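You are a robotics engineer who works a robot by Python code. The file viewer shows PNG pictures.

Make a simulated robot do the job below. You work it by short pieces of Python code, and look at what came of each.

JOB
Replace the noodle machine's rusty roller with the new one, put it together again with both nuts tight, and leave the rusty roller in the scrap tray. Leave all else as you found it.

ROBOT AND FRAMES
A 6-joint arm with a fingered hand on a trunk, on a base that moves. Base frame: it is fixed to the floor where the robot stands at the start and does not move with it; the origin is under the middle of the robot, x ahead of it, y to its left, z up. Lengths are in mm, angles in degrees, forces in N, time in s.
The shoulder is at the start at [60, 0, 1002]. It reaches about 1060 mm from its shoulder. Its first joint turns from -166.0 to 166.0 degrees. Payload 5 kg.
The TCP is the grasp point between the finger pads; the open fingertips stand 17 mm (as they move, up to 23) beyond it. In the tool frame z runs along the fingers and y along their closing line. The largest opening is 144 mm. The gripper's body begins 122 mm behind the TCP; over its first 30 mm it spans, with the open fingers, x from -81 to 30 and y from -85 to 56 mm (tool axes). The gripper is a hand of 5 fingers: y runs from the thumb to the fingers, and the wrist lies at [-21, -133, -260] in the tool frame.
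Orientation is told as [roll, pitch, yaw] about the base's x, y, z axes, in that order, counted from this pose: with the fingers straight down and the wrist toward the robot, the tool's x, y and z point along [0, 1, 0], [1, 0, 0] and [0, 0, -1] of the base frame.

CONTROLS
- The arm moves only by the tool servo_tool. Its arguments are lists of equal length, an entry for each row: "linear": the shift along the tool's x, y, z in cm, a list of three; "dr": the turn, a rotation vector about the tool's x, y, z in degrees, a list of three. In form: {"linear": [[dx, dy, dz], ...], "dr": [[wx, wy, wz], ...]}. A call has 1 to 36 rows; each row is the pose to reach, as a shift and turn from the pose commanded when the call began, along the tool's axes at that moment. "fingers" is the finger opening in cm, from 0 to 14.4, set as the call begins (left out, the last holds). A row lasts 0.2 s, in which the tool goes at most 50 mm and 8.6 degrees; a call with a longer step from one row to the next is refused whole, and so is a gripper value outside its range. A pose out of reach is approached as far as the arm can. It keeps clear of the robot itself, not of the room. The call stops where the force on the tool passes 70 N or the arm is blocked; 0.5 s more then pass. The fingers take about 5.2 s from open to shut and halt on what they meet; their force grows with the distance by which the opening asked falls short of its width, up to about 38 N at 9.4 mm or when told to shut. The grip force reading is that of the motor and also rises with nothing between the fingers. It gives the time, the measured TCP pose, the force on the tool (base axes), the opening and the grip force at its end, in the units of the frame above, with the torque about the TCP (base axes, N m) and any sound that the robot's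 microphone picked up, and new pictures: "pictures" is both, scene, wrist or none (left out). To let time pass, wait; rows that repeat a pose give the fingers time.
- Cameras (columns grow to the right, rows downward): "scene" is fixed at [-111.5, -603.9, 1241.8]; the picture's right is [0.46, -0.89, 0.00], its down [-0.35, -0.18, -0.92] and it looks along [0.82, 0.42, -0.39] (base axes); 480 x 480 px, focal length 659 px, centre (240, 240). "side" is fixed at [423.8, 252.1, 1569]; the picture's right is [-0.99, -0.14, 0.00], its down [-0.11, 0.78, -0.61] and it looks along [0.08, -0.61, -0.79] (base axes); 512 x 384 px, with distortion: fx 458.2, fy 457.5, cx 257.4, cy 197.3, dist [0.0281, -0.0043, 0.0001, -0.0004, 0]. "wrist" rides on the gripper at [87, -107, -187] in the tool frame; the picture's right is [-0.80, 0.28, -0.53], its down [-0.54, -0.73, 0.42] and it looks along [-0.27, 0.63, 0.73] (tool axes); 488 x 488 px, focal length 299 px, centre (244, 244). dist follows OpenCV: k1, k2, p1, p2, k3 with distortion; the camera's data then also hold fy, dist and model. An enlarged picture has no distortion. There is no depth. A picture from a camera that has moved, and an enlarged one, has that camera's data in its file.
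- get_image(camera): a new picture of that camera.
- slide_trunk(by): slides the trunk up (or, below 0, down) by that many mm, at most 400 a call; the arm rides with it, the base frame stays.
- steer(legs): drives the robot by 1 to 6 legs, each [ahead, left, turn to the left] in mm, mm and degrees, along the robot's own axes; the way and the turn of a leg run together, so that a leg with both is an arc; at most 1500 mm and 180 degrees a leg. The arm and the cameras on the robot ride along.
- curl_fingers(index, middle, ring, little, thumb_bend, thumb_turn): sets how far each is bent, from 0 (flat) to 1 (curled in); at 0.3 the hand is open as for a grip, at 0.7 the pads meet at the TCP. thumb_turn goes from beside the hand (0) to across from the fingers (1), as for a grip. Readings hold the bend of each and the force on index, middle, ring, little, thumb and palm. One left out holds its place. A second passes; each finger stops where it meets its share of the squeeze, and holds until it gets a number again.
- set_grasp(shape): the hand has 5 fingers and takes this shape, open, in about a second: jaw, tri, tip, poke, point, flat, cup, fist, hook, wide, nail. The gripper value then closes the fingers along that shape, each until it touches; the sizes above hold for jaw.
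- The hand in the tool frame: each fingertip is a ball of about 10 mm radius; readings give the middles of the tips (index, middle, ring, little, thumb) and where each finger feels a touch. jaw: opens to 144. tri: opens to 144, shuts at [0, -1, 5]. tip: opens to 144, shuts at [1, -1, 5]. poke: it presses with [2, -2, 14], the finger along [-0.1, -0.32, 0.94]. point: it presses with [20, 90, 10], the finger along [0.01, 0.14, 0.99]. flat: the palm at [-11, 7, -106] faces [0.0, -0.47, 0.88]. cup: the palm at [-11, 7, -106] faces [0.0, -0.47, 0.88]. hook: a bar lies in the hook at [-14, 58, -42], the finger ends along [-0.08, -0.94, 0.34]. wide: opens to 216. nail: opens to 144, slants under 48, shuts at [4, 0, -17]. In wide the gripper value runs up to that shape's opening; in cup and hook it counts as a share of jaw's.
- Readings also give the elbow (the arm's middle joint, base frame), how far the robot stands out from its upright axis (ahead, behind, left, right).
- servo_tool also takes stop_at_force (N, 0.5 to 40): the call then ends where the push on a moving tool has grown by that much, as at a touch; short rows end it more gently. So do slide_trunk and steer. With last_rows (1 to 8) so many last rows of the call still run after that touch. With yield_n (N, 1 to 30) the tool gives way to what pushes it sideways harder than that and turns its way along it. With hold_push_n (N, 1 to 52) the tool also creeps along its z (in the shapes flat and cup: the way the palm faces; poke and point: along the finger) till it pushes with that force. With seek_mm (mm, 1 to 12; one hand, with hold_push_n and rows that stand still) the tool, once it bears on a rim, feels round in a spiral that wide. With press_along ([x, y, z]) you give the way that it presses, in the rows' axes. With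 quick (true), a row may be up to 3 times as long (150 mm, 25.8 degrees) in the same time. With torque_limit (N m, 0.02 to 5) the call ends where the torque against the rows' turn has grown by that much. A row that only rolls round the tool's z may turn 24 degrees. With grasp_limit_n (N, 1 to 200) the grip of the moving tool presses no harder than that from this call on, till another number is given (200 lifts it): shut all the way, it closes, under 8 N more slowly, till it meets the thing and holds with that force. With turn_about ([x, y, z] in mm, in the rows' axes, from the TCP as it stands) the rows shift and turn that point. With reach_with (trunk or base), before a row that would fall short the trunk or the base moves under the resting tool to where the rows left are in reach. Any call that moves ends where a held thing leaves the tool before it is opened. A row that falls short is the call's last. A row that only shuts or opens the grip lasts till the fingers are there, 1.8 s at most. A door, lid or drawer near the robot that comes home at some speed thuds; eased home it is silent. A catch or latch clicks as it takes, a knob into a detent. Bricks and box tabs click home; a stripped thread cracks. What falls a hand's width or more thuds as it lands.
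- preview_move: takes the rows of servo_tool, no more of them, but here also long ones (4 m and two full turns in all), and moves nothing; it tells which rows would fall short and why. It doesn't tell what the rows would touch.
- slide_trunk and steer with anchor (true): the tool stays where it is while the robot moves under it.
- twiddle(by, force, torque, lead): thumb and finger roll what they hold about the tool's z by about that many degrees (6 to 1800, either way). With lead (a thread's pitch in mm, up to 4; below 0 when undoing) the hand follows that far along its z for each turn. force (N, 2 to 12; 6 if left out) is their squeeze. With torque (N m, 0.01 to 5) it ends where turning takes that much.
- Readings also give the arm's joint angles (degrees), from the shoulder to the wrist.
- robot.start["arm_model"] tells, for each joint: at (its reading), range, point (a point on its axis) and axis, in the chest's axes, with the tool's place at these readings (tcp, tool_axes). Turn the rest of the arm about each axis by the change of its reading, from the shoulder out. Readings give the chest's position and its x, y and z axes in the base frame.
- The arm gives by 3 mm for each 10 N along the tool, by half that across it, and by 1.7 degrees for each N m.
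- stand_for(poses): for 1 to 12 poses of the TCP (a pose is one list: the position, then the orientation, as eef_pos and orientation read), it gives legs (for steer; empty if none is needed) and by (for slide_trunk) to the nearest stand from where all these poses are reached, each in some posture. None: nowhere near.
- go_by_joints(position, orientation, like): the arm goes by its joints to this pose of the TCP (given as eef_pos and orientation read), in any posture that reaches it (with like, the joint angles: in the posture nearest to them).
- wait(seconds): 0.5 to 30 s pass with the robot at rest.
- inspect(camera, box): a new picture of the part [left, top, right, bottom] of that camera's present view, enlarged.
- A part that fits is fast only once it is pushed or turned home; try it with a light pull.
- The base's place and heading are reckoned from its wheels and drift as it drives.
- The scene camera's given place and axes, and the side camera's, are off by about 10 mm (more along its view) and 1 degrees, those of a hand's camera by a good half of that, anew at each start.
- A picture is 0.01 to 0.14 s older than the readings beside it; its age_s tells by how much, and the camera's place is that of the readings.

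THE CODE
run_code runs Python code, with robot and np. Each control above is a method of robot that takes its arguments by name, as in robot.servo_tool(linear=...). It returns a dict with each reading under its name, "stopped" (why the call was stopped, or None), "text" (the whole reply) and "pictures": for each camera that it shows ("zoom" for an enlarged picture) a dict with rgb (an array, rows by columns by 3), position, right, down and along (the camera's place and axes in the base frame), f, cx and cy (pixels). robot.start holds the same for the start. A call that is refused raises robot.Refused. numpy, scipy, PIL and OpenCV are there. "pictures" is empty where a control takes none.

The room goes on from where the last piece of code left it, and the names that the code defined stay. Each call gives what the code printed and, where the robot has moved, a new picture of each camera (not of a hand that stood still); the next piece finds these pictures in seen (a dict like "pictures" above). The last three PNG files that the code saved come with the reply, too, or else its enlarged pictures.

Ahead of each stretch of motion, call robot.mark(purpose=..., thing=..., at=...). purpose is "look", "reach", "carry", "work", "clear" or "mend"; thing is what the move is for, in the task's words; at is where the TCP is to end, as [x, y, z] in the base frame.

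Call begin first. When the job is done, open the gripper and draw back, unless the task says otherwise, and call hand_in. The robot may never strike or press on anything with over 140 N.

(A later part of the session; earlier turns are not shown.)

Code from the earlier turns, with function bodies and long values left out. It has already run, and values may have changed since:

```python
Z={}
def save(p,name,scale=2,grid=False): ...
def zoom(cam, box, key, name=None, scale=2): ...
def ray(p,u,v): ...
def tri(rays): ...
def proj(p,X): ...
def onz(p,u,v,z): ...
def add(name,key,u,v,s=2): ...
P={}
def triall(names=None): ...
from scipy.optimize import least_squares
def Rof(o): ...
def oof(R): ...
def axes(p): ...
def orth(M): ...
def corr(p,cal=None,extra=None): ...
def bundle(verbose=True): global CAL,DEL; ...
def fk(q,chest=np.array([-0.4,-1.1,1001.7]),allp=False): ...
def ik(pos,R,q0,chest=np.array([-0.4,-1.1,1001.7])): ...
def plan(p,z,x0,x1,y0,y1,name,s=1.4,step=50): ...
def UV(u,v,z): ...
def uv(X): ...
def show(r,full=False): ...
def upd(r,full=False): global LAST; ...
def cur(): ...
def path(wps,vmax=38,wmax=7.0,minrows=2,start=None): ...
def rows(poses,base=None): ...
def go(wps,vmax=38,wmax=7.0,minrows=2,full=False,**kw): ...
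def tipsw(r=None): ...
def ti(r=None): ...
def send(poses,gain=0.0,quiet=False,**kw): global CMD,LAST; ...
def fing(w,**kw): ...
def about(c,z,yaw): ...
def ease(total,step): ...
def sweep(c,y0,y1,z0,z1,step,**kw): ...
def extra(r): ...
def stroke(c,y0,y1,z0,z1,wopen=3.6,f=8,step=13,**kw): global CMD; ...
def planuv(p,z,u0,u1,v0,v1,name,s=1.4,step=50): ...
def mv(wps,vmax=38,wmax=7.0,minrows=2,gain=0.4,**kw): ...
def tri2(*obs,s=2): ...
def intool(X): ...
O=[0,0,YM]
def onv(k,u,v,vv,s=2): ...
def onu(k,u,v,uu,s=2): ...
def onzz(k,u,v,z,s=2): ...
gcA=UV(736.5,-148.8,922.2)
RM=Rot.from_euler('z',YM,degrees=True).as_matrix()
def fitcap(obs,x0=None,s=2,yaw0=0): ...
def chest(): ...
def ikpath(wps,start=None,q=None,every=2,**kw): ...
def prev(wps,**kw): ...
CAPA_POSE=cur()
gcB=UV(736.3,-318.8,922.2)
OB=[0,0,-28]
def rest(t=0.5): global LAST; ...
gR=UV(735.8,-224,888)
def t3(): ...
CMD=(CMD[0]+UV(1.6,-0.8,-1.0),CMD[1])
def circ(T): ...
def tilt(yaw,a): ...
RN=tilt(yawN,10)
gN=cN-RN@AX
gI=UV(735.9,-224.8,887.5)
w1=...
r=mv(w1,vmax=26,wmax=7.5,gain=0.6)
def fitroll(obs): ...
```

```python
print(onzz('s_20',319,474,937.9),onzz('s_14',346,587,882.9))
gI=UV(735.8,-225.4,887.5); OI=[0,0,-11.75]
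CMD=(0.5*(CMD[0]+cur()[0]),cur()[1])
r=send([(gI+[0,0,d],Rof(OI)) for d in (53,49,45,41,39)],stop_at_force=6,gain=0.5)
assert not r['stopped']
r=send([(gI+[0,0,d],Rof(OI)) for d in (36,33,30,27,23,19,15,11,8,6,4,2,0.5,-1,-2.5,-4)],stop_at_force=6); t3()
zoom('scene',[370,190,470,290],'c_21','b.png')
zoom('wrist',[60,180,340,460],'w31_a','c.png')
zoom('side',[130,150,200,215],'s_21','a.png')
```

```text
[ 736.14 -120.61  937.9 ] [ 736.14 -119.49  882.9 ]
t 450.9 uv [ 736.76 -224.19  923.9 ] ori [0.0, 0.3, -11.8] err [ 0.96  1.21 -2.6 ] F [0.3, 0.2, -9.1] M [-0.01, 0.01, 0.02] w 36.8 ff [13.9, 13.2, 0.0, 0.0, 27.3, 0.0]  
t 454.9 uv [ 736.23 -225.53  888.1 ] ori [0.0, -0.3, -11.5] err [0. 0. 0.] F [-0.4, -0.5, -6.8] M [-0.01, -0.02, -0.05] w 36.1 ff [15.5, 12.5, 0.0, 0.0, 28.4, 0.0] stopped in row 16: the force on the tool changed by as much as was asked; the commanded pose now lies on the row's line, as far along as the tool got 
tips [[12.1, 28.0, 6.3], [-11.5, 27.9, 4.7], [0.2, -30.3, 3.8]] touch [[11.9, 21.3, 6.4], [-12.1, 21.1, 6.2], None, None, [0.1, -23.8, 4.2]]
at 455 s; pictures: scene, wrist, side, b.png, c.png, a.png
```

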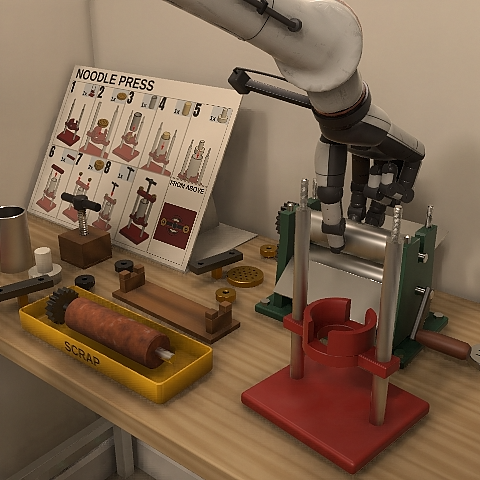

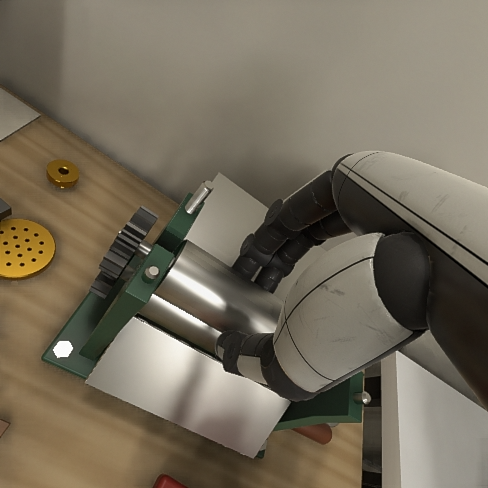

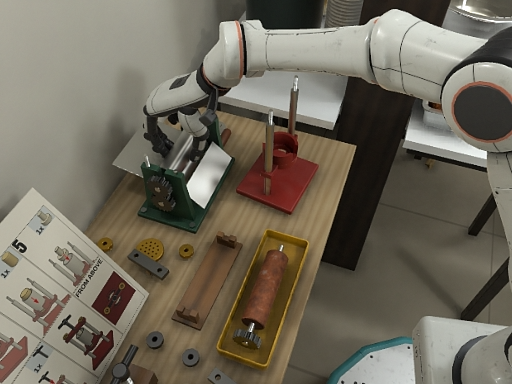

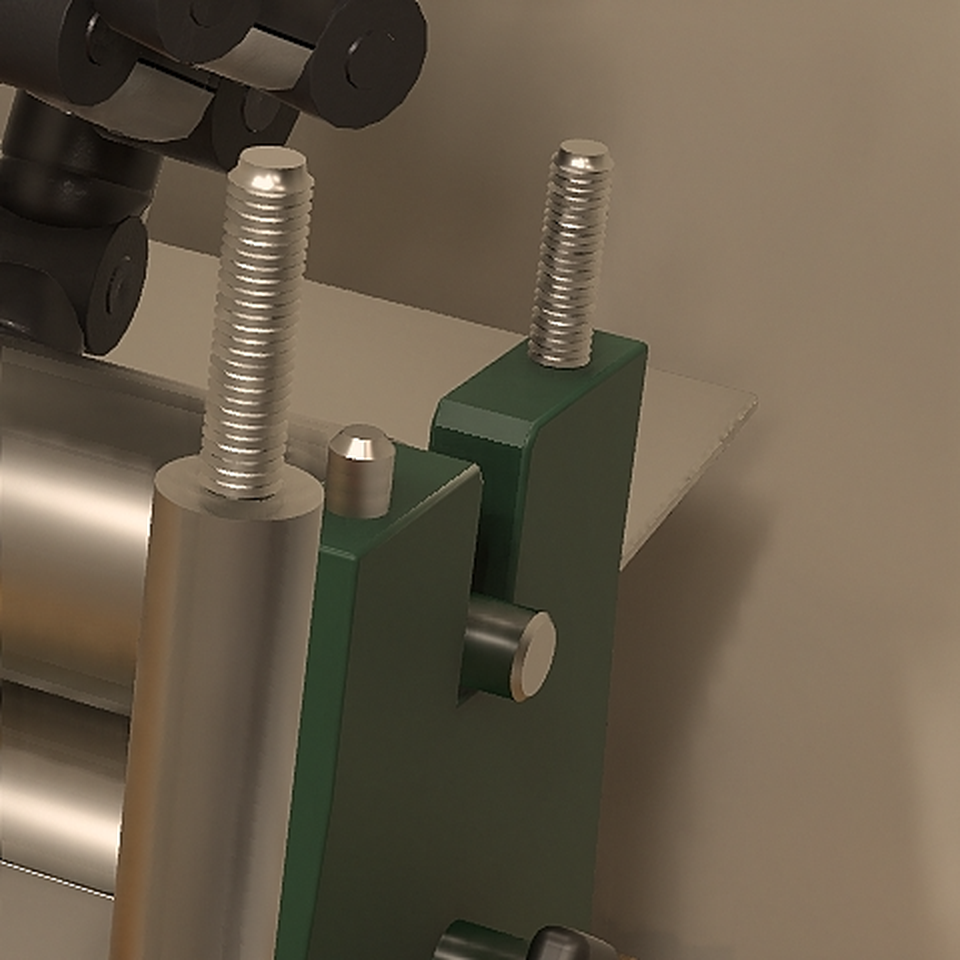

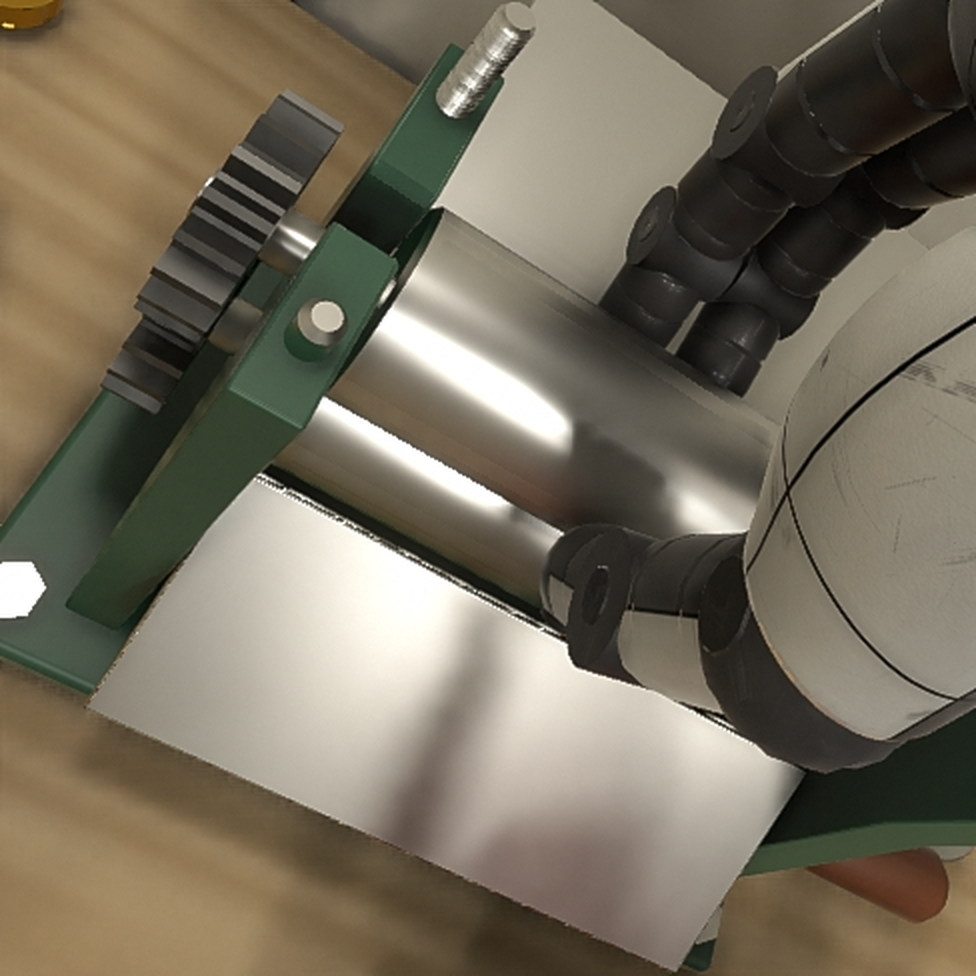

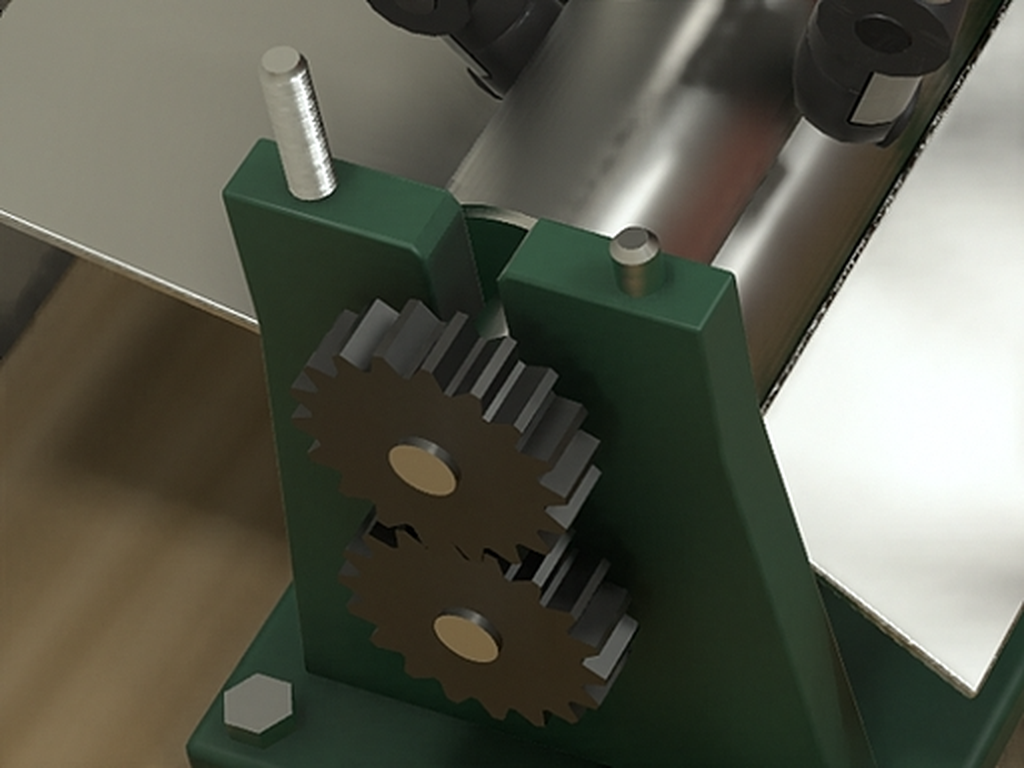

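```python
robot.mark(purpose='clear',thing='new roller',at=[float(x) for x in UV(730,-190,985)])
fing(6.0)
mv([(gI+[0,0,55],O),(UV(730,-190,985),O)],vmax=28)
zoom('scene',[370,190,470,290],'c_22','b.png')
zoom('side',[130,150,200,215],'s_22','a.png')
zoom('side',[115,235,185,290],'s_23','c.png')
zoom('scene',[165,215,265,315],'c_23')
```

```text
t 456.5 uv [ 735.7 -223.5  886.7] ori [-0.1, -0.4, -11.5] err [-0.53  2.03 -1.4 ] F [0.3, 0.7, -0.6] M [0.0, 0.0, 0.02] w 59.8 ff [0.0, 0.0, 0.0, 0.1, 0.1, 0.0]  
t 458.2 uv [ 730.21 -187.76  982.8 ] ori [-0.1, 0.4, -11.7] err [ 0.21  2.24 -2.2 ] F [0.2, -0.8, 0.1] M [-0.03, 0.02, 0.04] w 59.8 ff [0.1, 0.1, 0.0, 0.0, 0.0, 0.0]
at 458 s; pictures: scene, wrist, side, b.png, a.png, c.png
```

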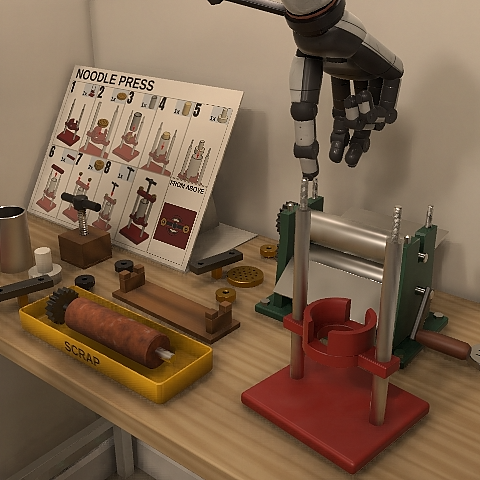

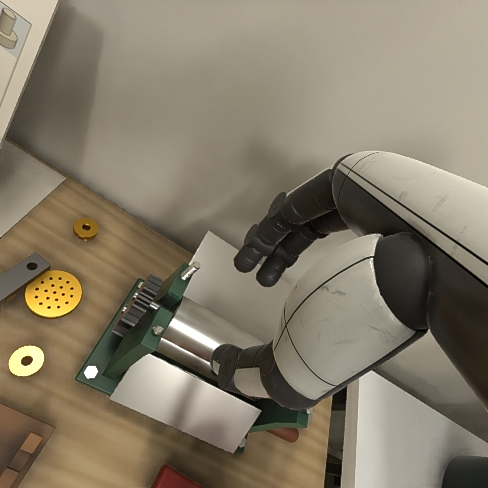

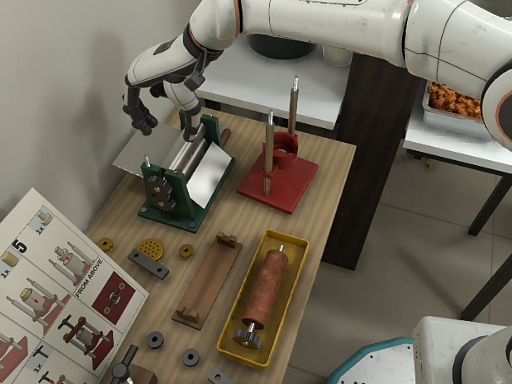

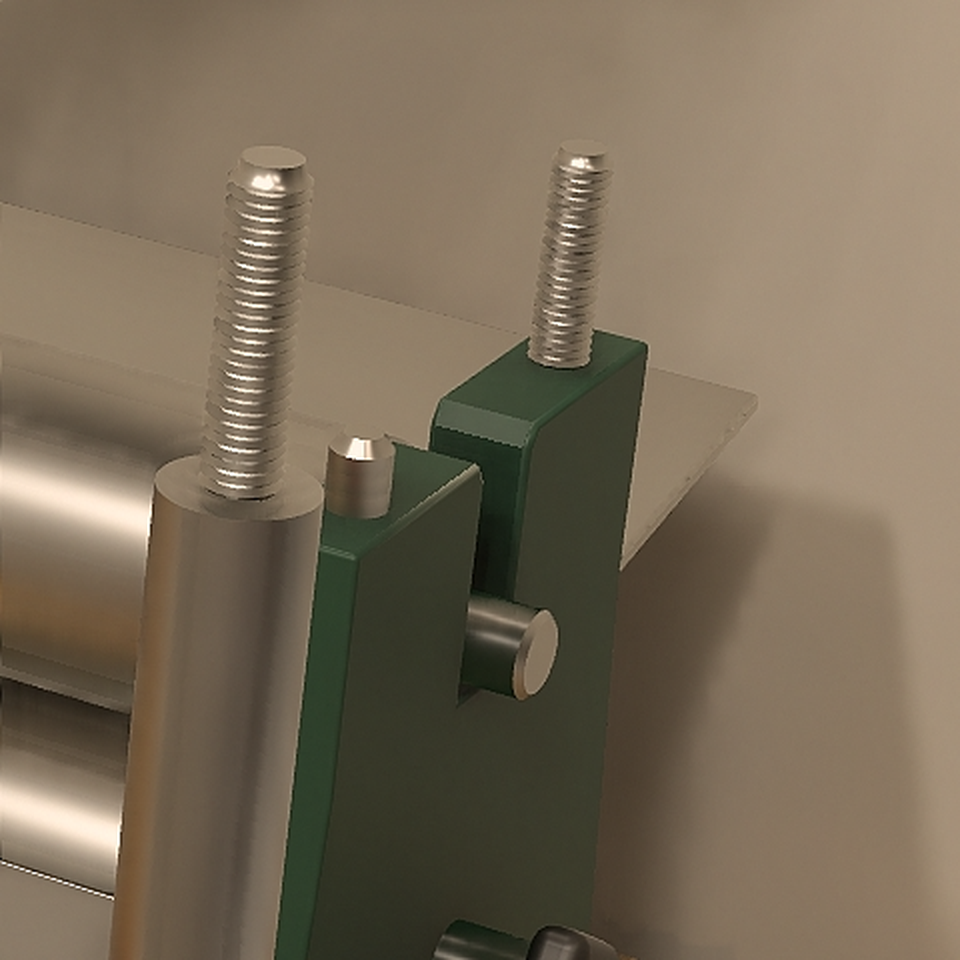

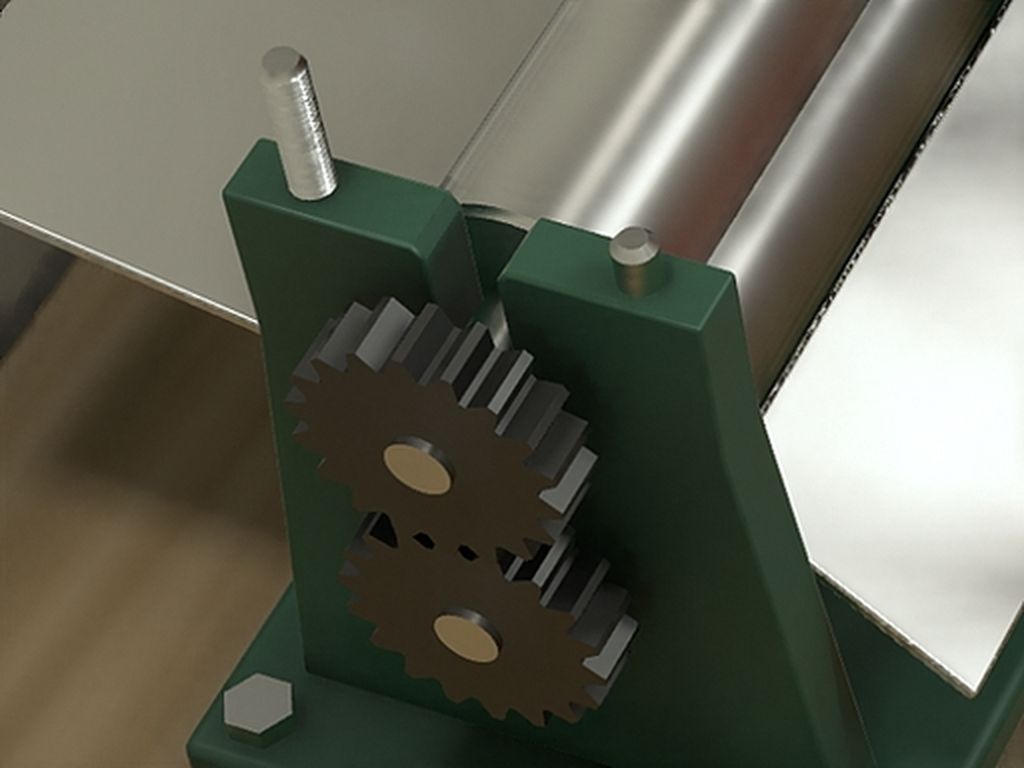

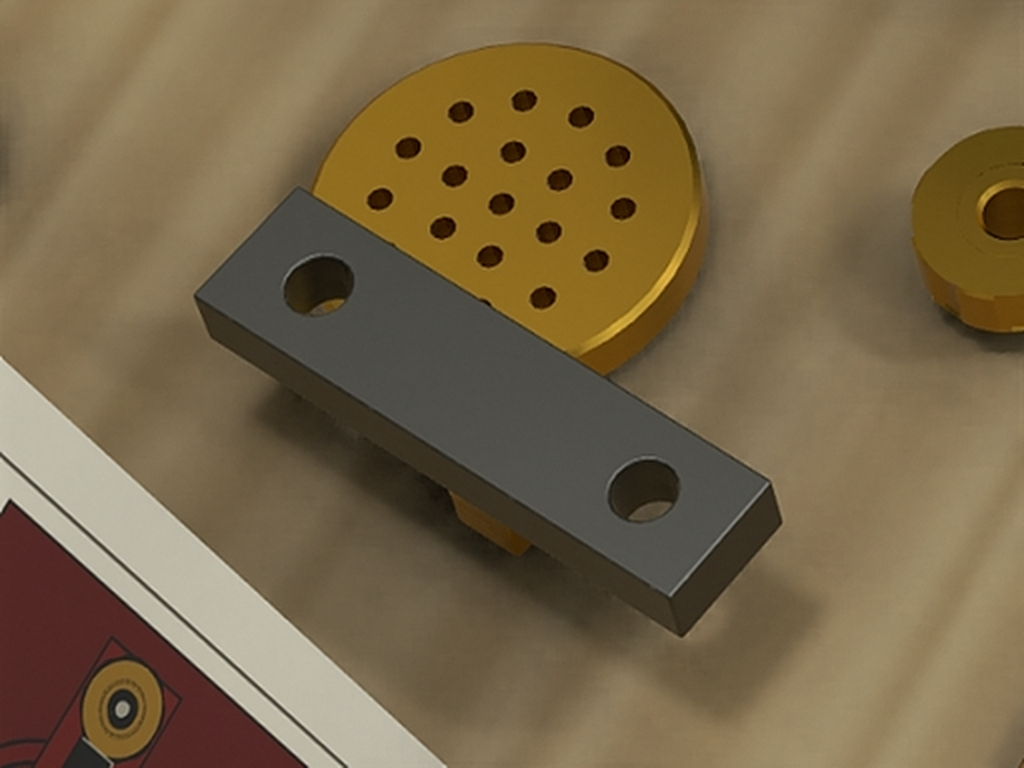

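```python
fitcap([('hb','s_23',318,284),('hf','s_23',644,489),('blt','s_23',194,296),('brt','s_23',300,186),('flt','s_23',669,597),('frt','s_23',771,482),('flu','s_23',682,638),('fru','s_23',783,523),('blu','s_23',210,339),('hb','c_23',642,367),('hf','c_23',343,466),('brt','c_23',748,367),('bru','c_23',748,431),('frt','c_23',310,513),('fru','c_23',313,579)],x0=[715,-7,793],yaw0=-13)
gA2=CAPA_POSE[0]+[0,0,0.6]; OA=[0,0,-25.1]
robot.mark(purpose='reach',thing='left bearing cap',at=[float(x) for x in gA2])
r=robot.set_grasp(shape='tip'); LAST=r
CMD=(0.3*CMD[0]+0.7*cur()[0],CMD[1])
mv([(UV(722,-70,975),[0,0,-19]),(UV(715.5,-14,920),[0,0,-24.5]),(gA2+[0,0,60],OA),(gA2+[0,0,25],OA)],vmax=32,fingers=10.2,gain=0.6)
r=mv([(gA2,OA)],vmax=12,gain=0.5); ti()
assert np.linalg.norm(cur()[0]-gA2)<3
r=send([(gA2,Rof(OA))]*9,fingers=0,grasp_limit_n=10,gain=0.4); ti(); print(extra(r))
assert 78<r['width']<92
robot.mark(purpose='carry',thing='left bearing cap',at=[float(x) for x in gcA])
mv([(gA2+[0,0,50],OA),(UV(716,-16,930),[0,0,-24]),(UV(727,-85,984),[0,0,-16]),(gcA+[0,0,56],O),(gcA+[0,0,38],O)],vmax=28,gain=0.6); ti()
zoom('side',[105,115,215,200],'s_24','a.png')
zoom('scene',[260,140,350,230],'c_24','b.png')
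zoom('wrist',[150,210,330,410],'w32_a','c.png')
```

```text
cap uvz [714.07  -7.67 794.61] rpy [  0.41   0.04 -13.14] rms 0.82
t 462.6 uv [715.33  -7.56 820.5 ] ori [0.0, 0.1, -25.3] err [ 0.1  -0.49  1.8 ] F [0.2, 0.6, -0.2] M [0.01, 0.03, 0.0] w 102.7 ff [0.0, 0.0, 0.0, 0.0, 0.0, 0.0]  
t 463.8 uv [715.05  -7.21 794.1 ] ori [0.1, 0.1, -25.3] err [-0.18 -0.14  0.4 ] F [-0.1, 0.3, 0.6] M [0.01, 0.02, 0.02] w 102.7 ff [0.1, 0.0, 0.0, 0.0, 0.1, 0.0]  
tips tool [-0.3, 60.7, 6.5] [0.6, -62.9, 4.5] uv [774.02 -21.55 787.49] [654.     7.96 789.71]
t 466.1 uv [715.16  -7.7  794.3 ] ori [0.0, 0.0, -24.8] err [-0.07 -0.63  0.6 ] F [-0.3, 0.3, -0.7] M [-0.01, -0.01, 0.04] w 81.6 ff [9.9, 0.0, 0.0, 0.1, 9.7, 0.0]  
tips tool [-0.2, 49.4, 5.9] [0.0, -54.3, 4.9] uv [763.27 -18.92 788.4 ] [662.23   4.43 789.4 ]
{'touch': [[-0.2, 43.0, 6.5], None, None, None, [-0.2, -45.3, 4.0]], "joints allow a turn about the tool's z of": [140.0, 0.0]}
t 469.8 uv [ 735.45 -148.13  958.6 ] ori [-0.1, -0.4, -12.1] err [-1.05  0.67 -1.6 ] F [0.5, -0.7, -1.9] M [-0.03, -0.02, -0.05] w 81.1 ff [10.1, 0.0, 0.0, 0.1, 10.1, 0.0]  
tips tool [-0.2, 49.4, 5.9] [1.5, -54.2, 4.3] uv [ 784.89 -148.51  953.05] [ 681.29 -146.45  953.92]
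at 470 s; pictures: scene, wrist, side, a.png, b.png, c.png
```

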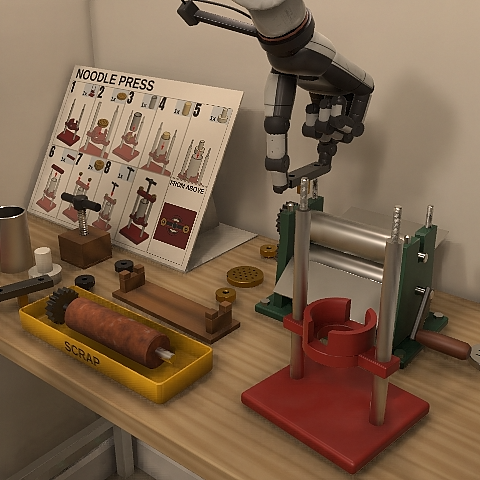

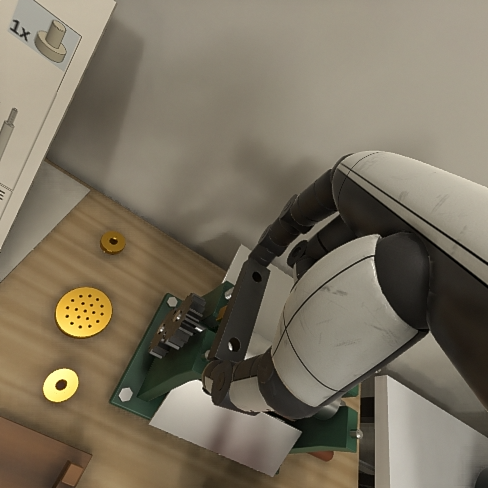

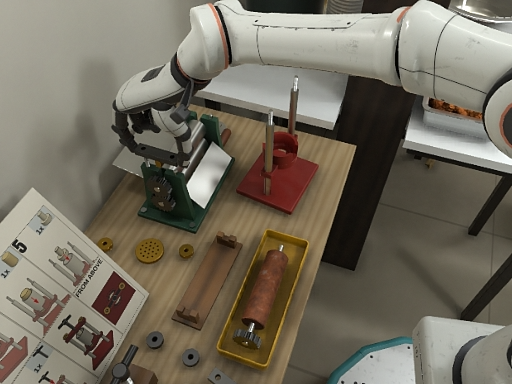

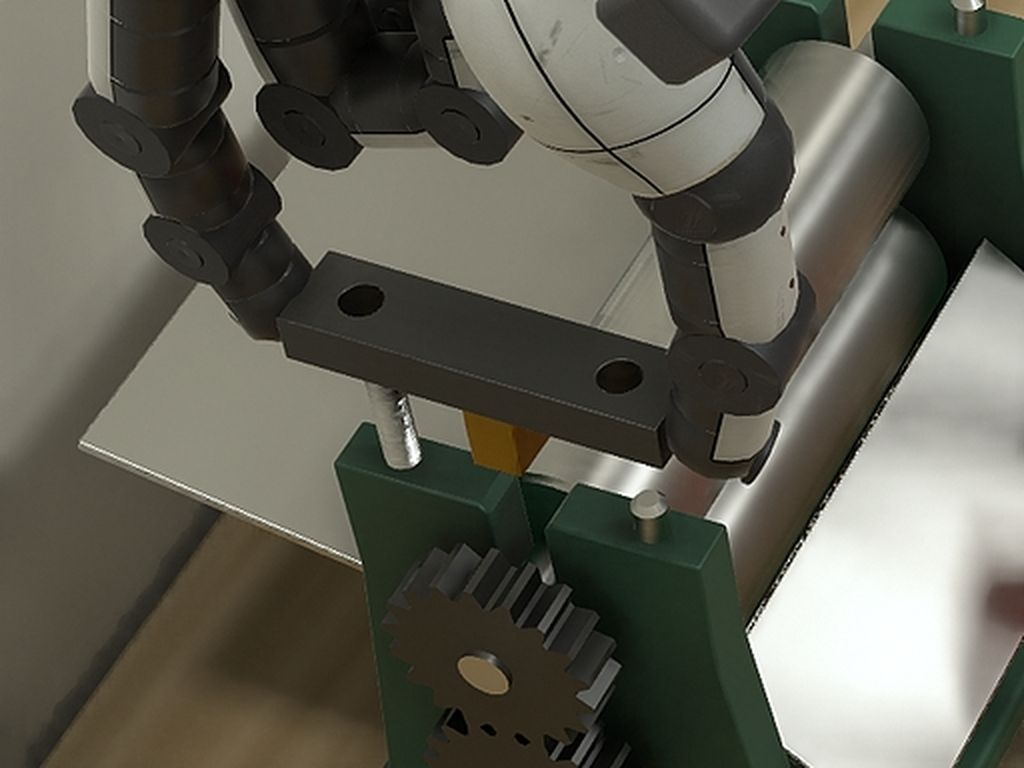

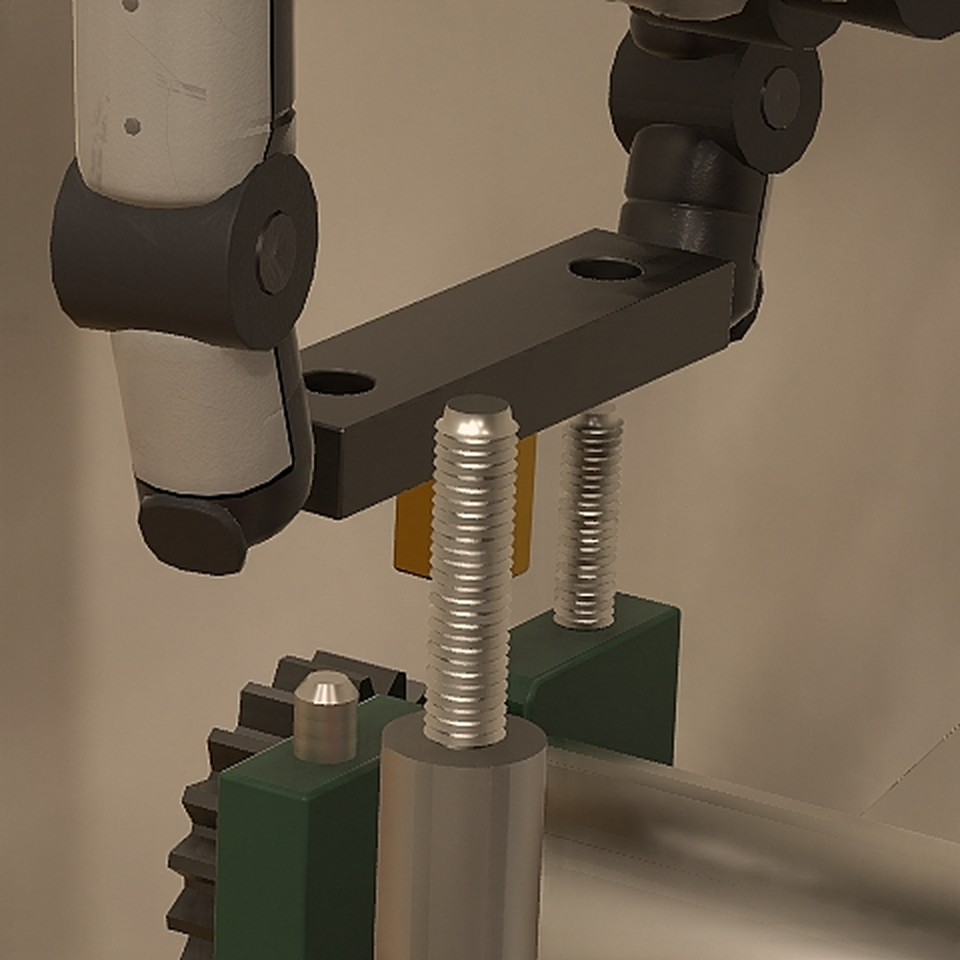

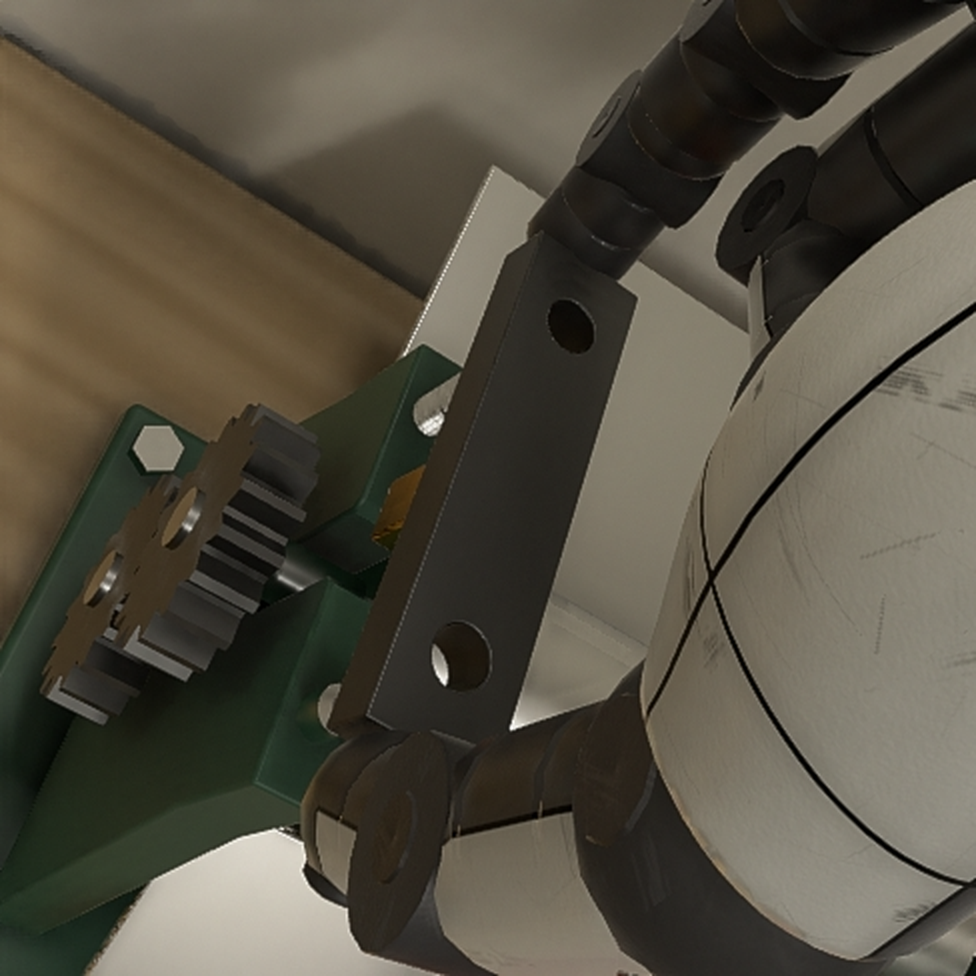

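```python
pc,Rc_=fitcap([('hb','s_24',361,300),('hf','s_24',619,376),('blt','s_24',276,318),('brt','s_24',329,251),('flt','s_24',658,431),('flu','s_24',663,467),('blu','s_24',286,355),('hb','c_24',607,268),('hf','c_24',337,382),('blt','c_24',597,228),('brt','c_24',734,263),('bru','c_24',730,347),('frt','c_24',342,427),('fru','c_24',339,519)])
def seatpose(pc,Rc_,target):
    p,R=cur(); D=RM@Rc_.T
    return target+D@(p-pc), D@R
pS,RS=seatpose(pc,Rc_,UV(735.3,-148.55,922.5)); print(uv(pS),oof(RS),'cmd',uv(CMD[0]))
CMD=(0.3*CMD[0]+0.7*cur()[0],cur()[1])
r=send([(pS+[0,0,d],RS) for d in (34.5,33,31.5,30,28.5,27,24,20,16,13,10.5,8.5,6,4,2,0.5,-1,-2.5,-4)],stop_at_force=4); ti()
zoom('side',[105,115,215,200],'s_25','a.png')
zoom('scene',[260,150,350,240],'c_25','b.png')
zoom('wrist',[150,210,330,410],'w33_a','c.png')
```

```text
cap uvz [ 736.14 -148.42  959.05] rpy [ 0.02  0.1  -0.95] rms 1.82
[ 734.61 -148.27  922.05] [ -0.12  -0.5  -11.15] cmd [ 735.87 -148.4   959.24]
t 474.4 uv [ 735.   -148.43  922.  ] ori [-0.2, -0.4, -11.1] err [0. 0. 0.] F [2.0, -0.4, -0.8] M [0.04, 0.04, -0.02] w 82.2 ff [10.5, 0.0, 0.1, 0.0, 8.7, 0.1] stopped in row 19: the force on the tool changed by as much as was asked; the commanded pose now lies on the row's line, as far along as the tool got 
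tips tool [-0.1, 51.5, 6.0] [-0.1, -53.2, 2.7] uv [ 786.54 -147.83  916.36] [ 681.83 -149.28  918.93]
at 474 s; pictures: scene, wrist, side, a.png, b.png, c.png
```

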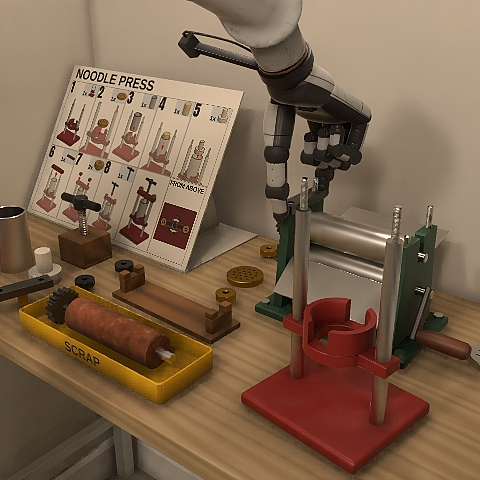

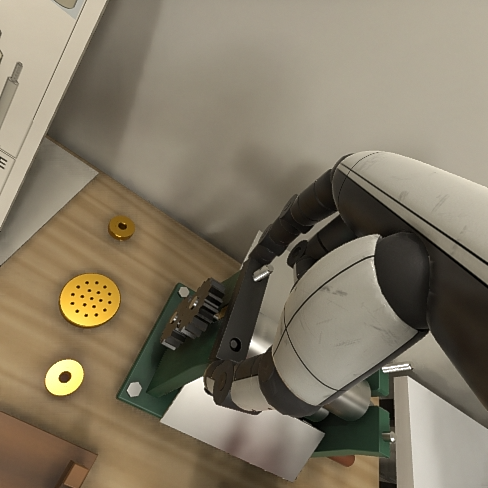

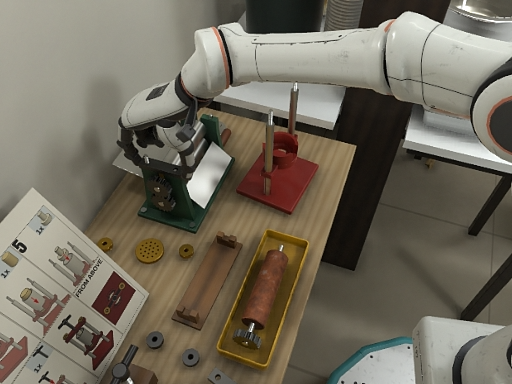

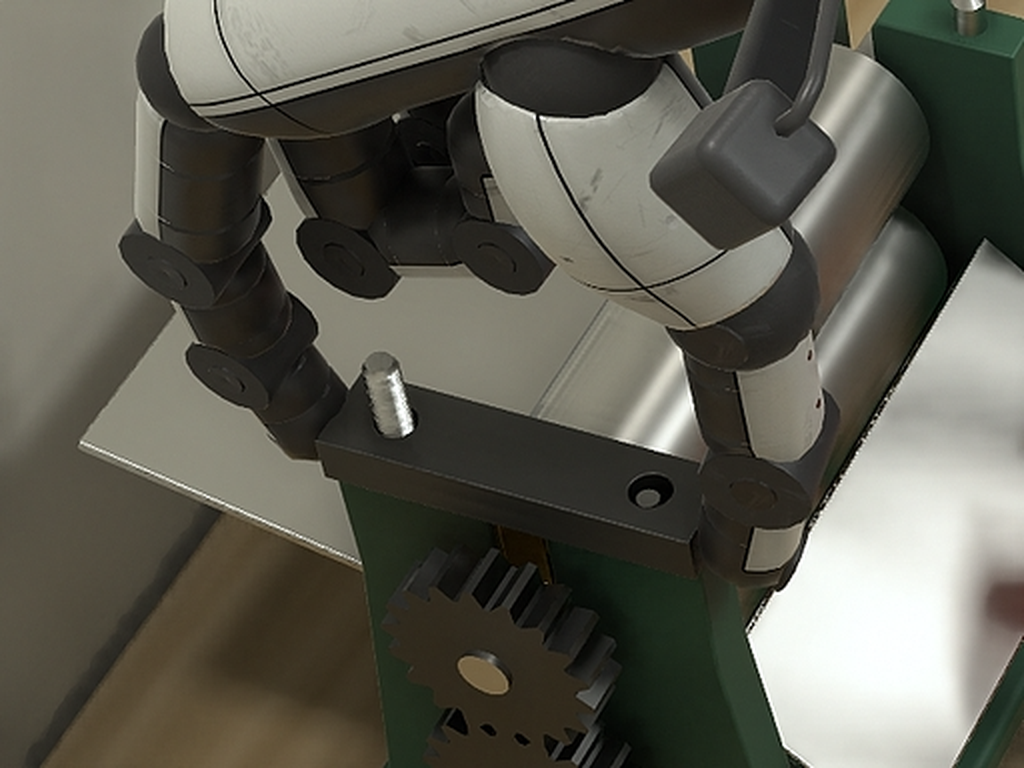

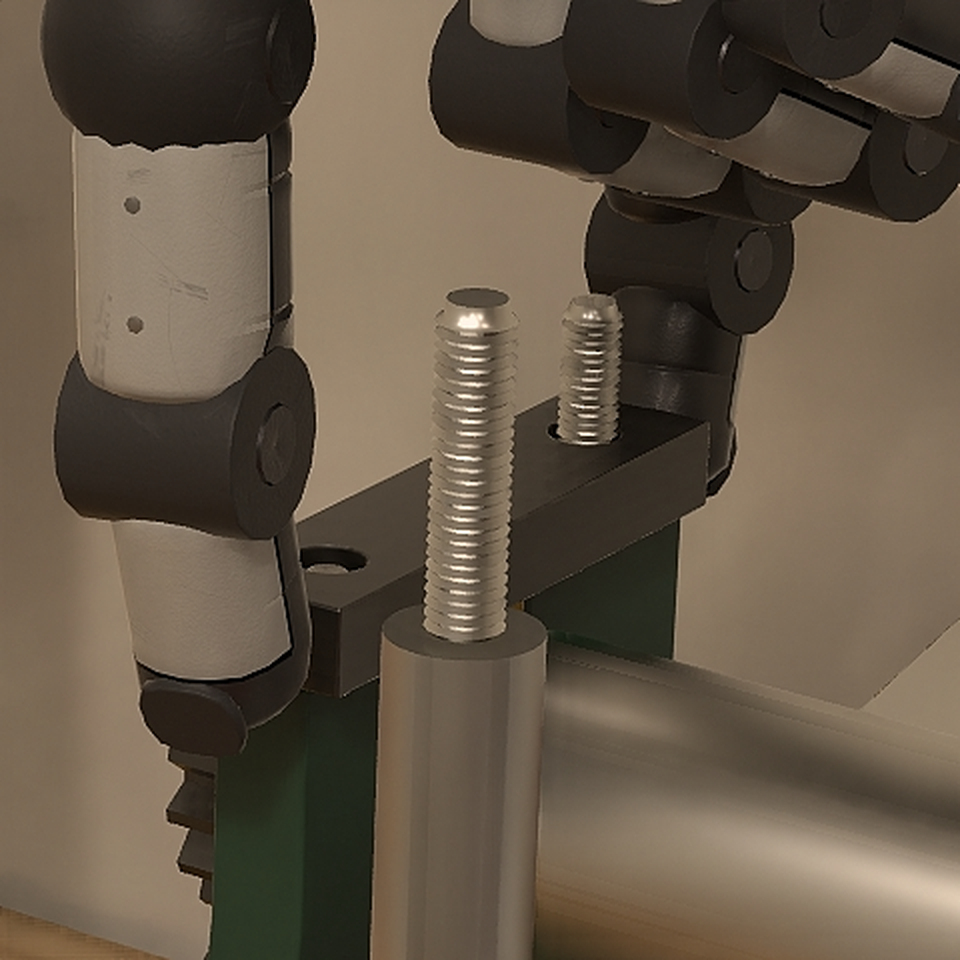

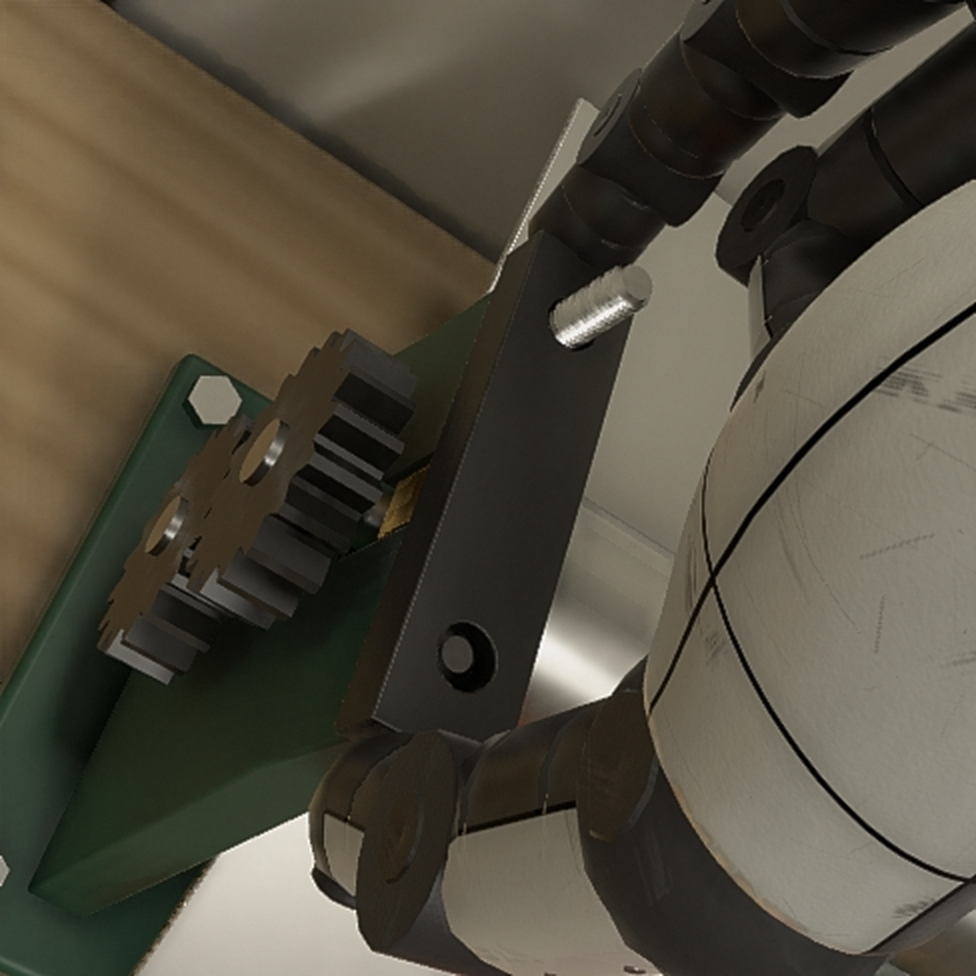

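```python
robot.mark(purpose='clear',thing='left bearing cap',at=[float(x) for x in gcA+[0,0,50]])
fing(10.2,gain=0.4)
gB2=UV(473.0,152.6,793.4)
robot.mark(purpose='reach',thing='right bearing cap',at=[float(x) for x in gB2])
mv([(gcA+[0,0,45],O),(UV(690,-95,982),[0,0,-14]),(UV(540,70,925),[0,0,-24]),(gB2+UV(2,-3,62),OB),(gB2+[0,0,25],OB)],vmax=36,gain=0.6)
r=mv([(gB2,OB)],vmax=12,gain=0.5); ti()
assert np.linalg.norm(cur()[0]-gB2)<3.5
r=send([(gB2,Rof(OB))]*9,fingers=0,grasp_limit_n=10,gain=0.4); ti(); print(extra(r))
assert 78<r['width']<92
robot.mark(purpose='carry',thing='right bearing cap',at=[float(x) for x in gcB])
mv([(gB2+[0,0,55],OB),(UV(540,70,930),[0,0,-24]),(UV(670,-120,998),[0,0,-16]),(UV(729,-295,992),O),(gcB+[0,0,54],O),(gcB+[0,0,38],O)],vmax=34,gain=0.6); ti()
zoom('side',[145,65,245,140],'s_26','a.png')
zoom('scene',[370,160,470,260],'c_26','b.png')
zoom('wrist',[150,210,330,410],'w34_a','c.png')
```

```text
t 475.9 uv [ 734.94 -148.14  921.8 ] ori [-0.2, -0.3, -11.2] err [-0.06  0.29 -0.2 ] F [0.2, -0.4, 0.5] M [0.02, 0.02, 0.01] w 103.4 ff [0.0, 0.0, 0.1, 0.0, 0.0, 0.0]  
t 480.3 uv [471.46 151.17 817.9 ] ori [0.2, 0.1, -27.7] err [-1.54 -1.43 -0.5 ] F [-0.1, -0.3, -0.1] M [0.01, 0.01, 0.02] w 103.5 ff [0.0, 0.0, 0.0, 0.1, 0.0, 0.0]  
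t 481.7 uv [472.6  152.53 793.6 ] ori [0.1, 0.1, -27.7] err [-0.4  -0.07  0.2 ] F [-1.2, -0.2, -0.5] M [0.03, 0.0, -0.02] w 103.5 ff [0.0, 0.0, 0.1, 0.0, 0.0, 0.0]  
tips tool [0.5, 59.9, 6.5] [-0.3, -62.2, 5.0] uv [530.37 136.72 787.  ] [412.67 169.19 788.71]
t 483.9 uv [472.54 152.82 793.4 ] ori [-0.1, -0.2, -28.0] err [-0.46  0.22  0.  ] F [-0.5, -1.1, -0.6] M [-0.02, 0.03, 0.0] w 81.2 ff [9.6, 0.1, 0.0, 0.0, 9.8, 0.0]  
tips tool [0.7, 49.7, 5.7] [0.2, -54.1, 4.3] uv [520.5  139.7  787.87] [420.63 168.01 788.91]
{'touch': [[0.6, 41.2, 5.7], None, None, None, [0.2, -46.1, 4.1]], "joints allow a turn about the tool's z of": [180.0, -250.0]}
t 489.5 uv [ 735.12 -319.69  960.2 ] ori [0.1, -0.3, -11.9] err [-1.18 -0.89  0.  ] F [0.2, -0.2, -2.1] M [0.01, -0.02, -0.02] w 81.2 ff [9.8, 0.0, 0.1, 0.1, 9.6, 0.1]  
tips tool [0.7, 49.7, 5.7] [0.2, -54.1, 4.3] uv [ 784.85 -318.98  954.76] [ 681.04 -319.48  955.62]
at 490 s; pictures: scene, wrist, side, a.png, b.png, c.png
```

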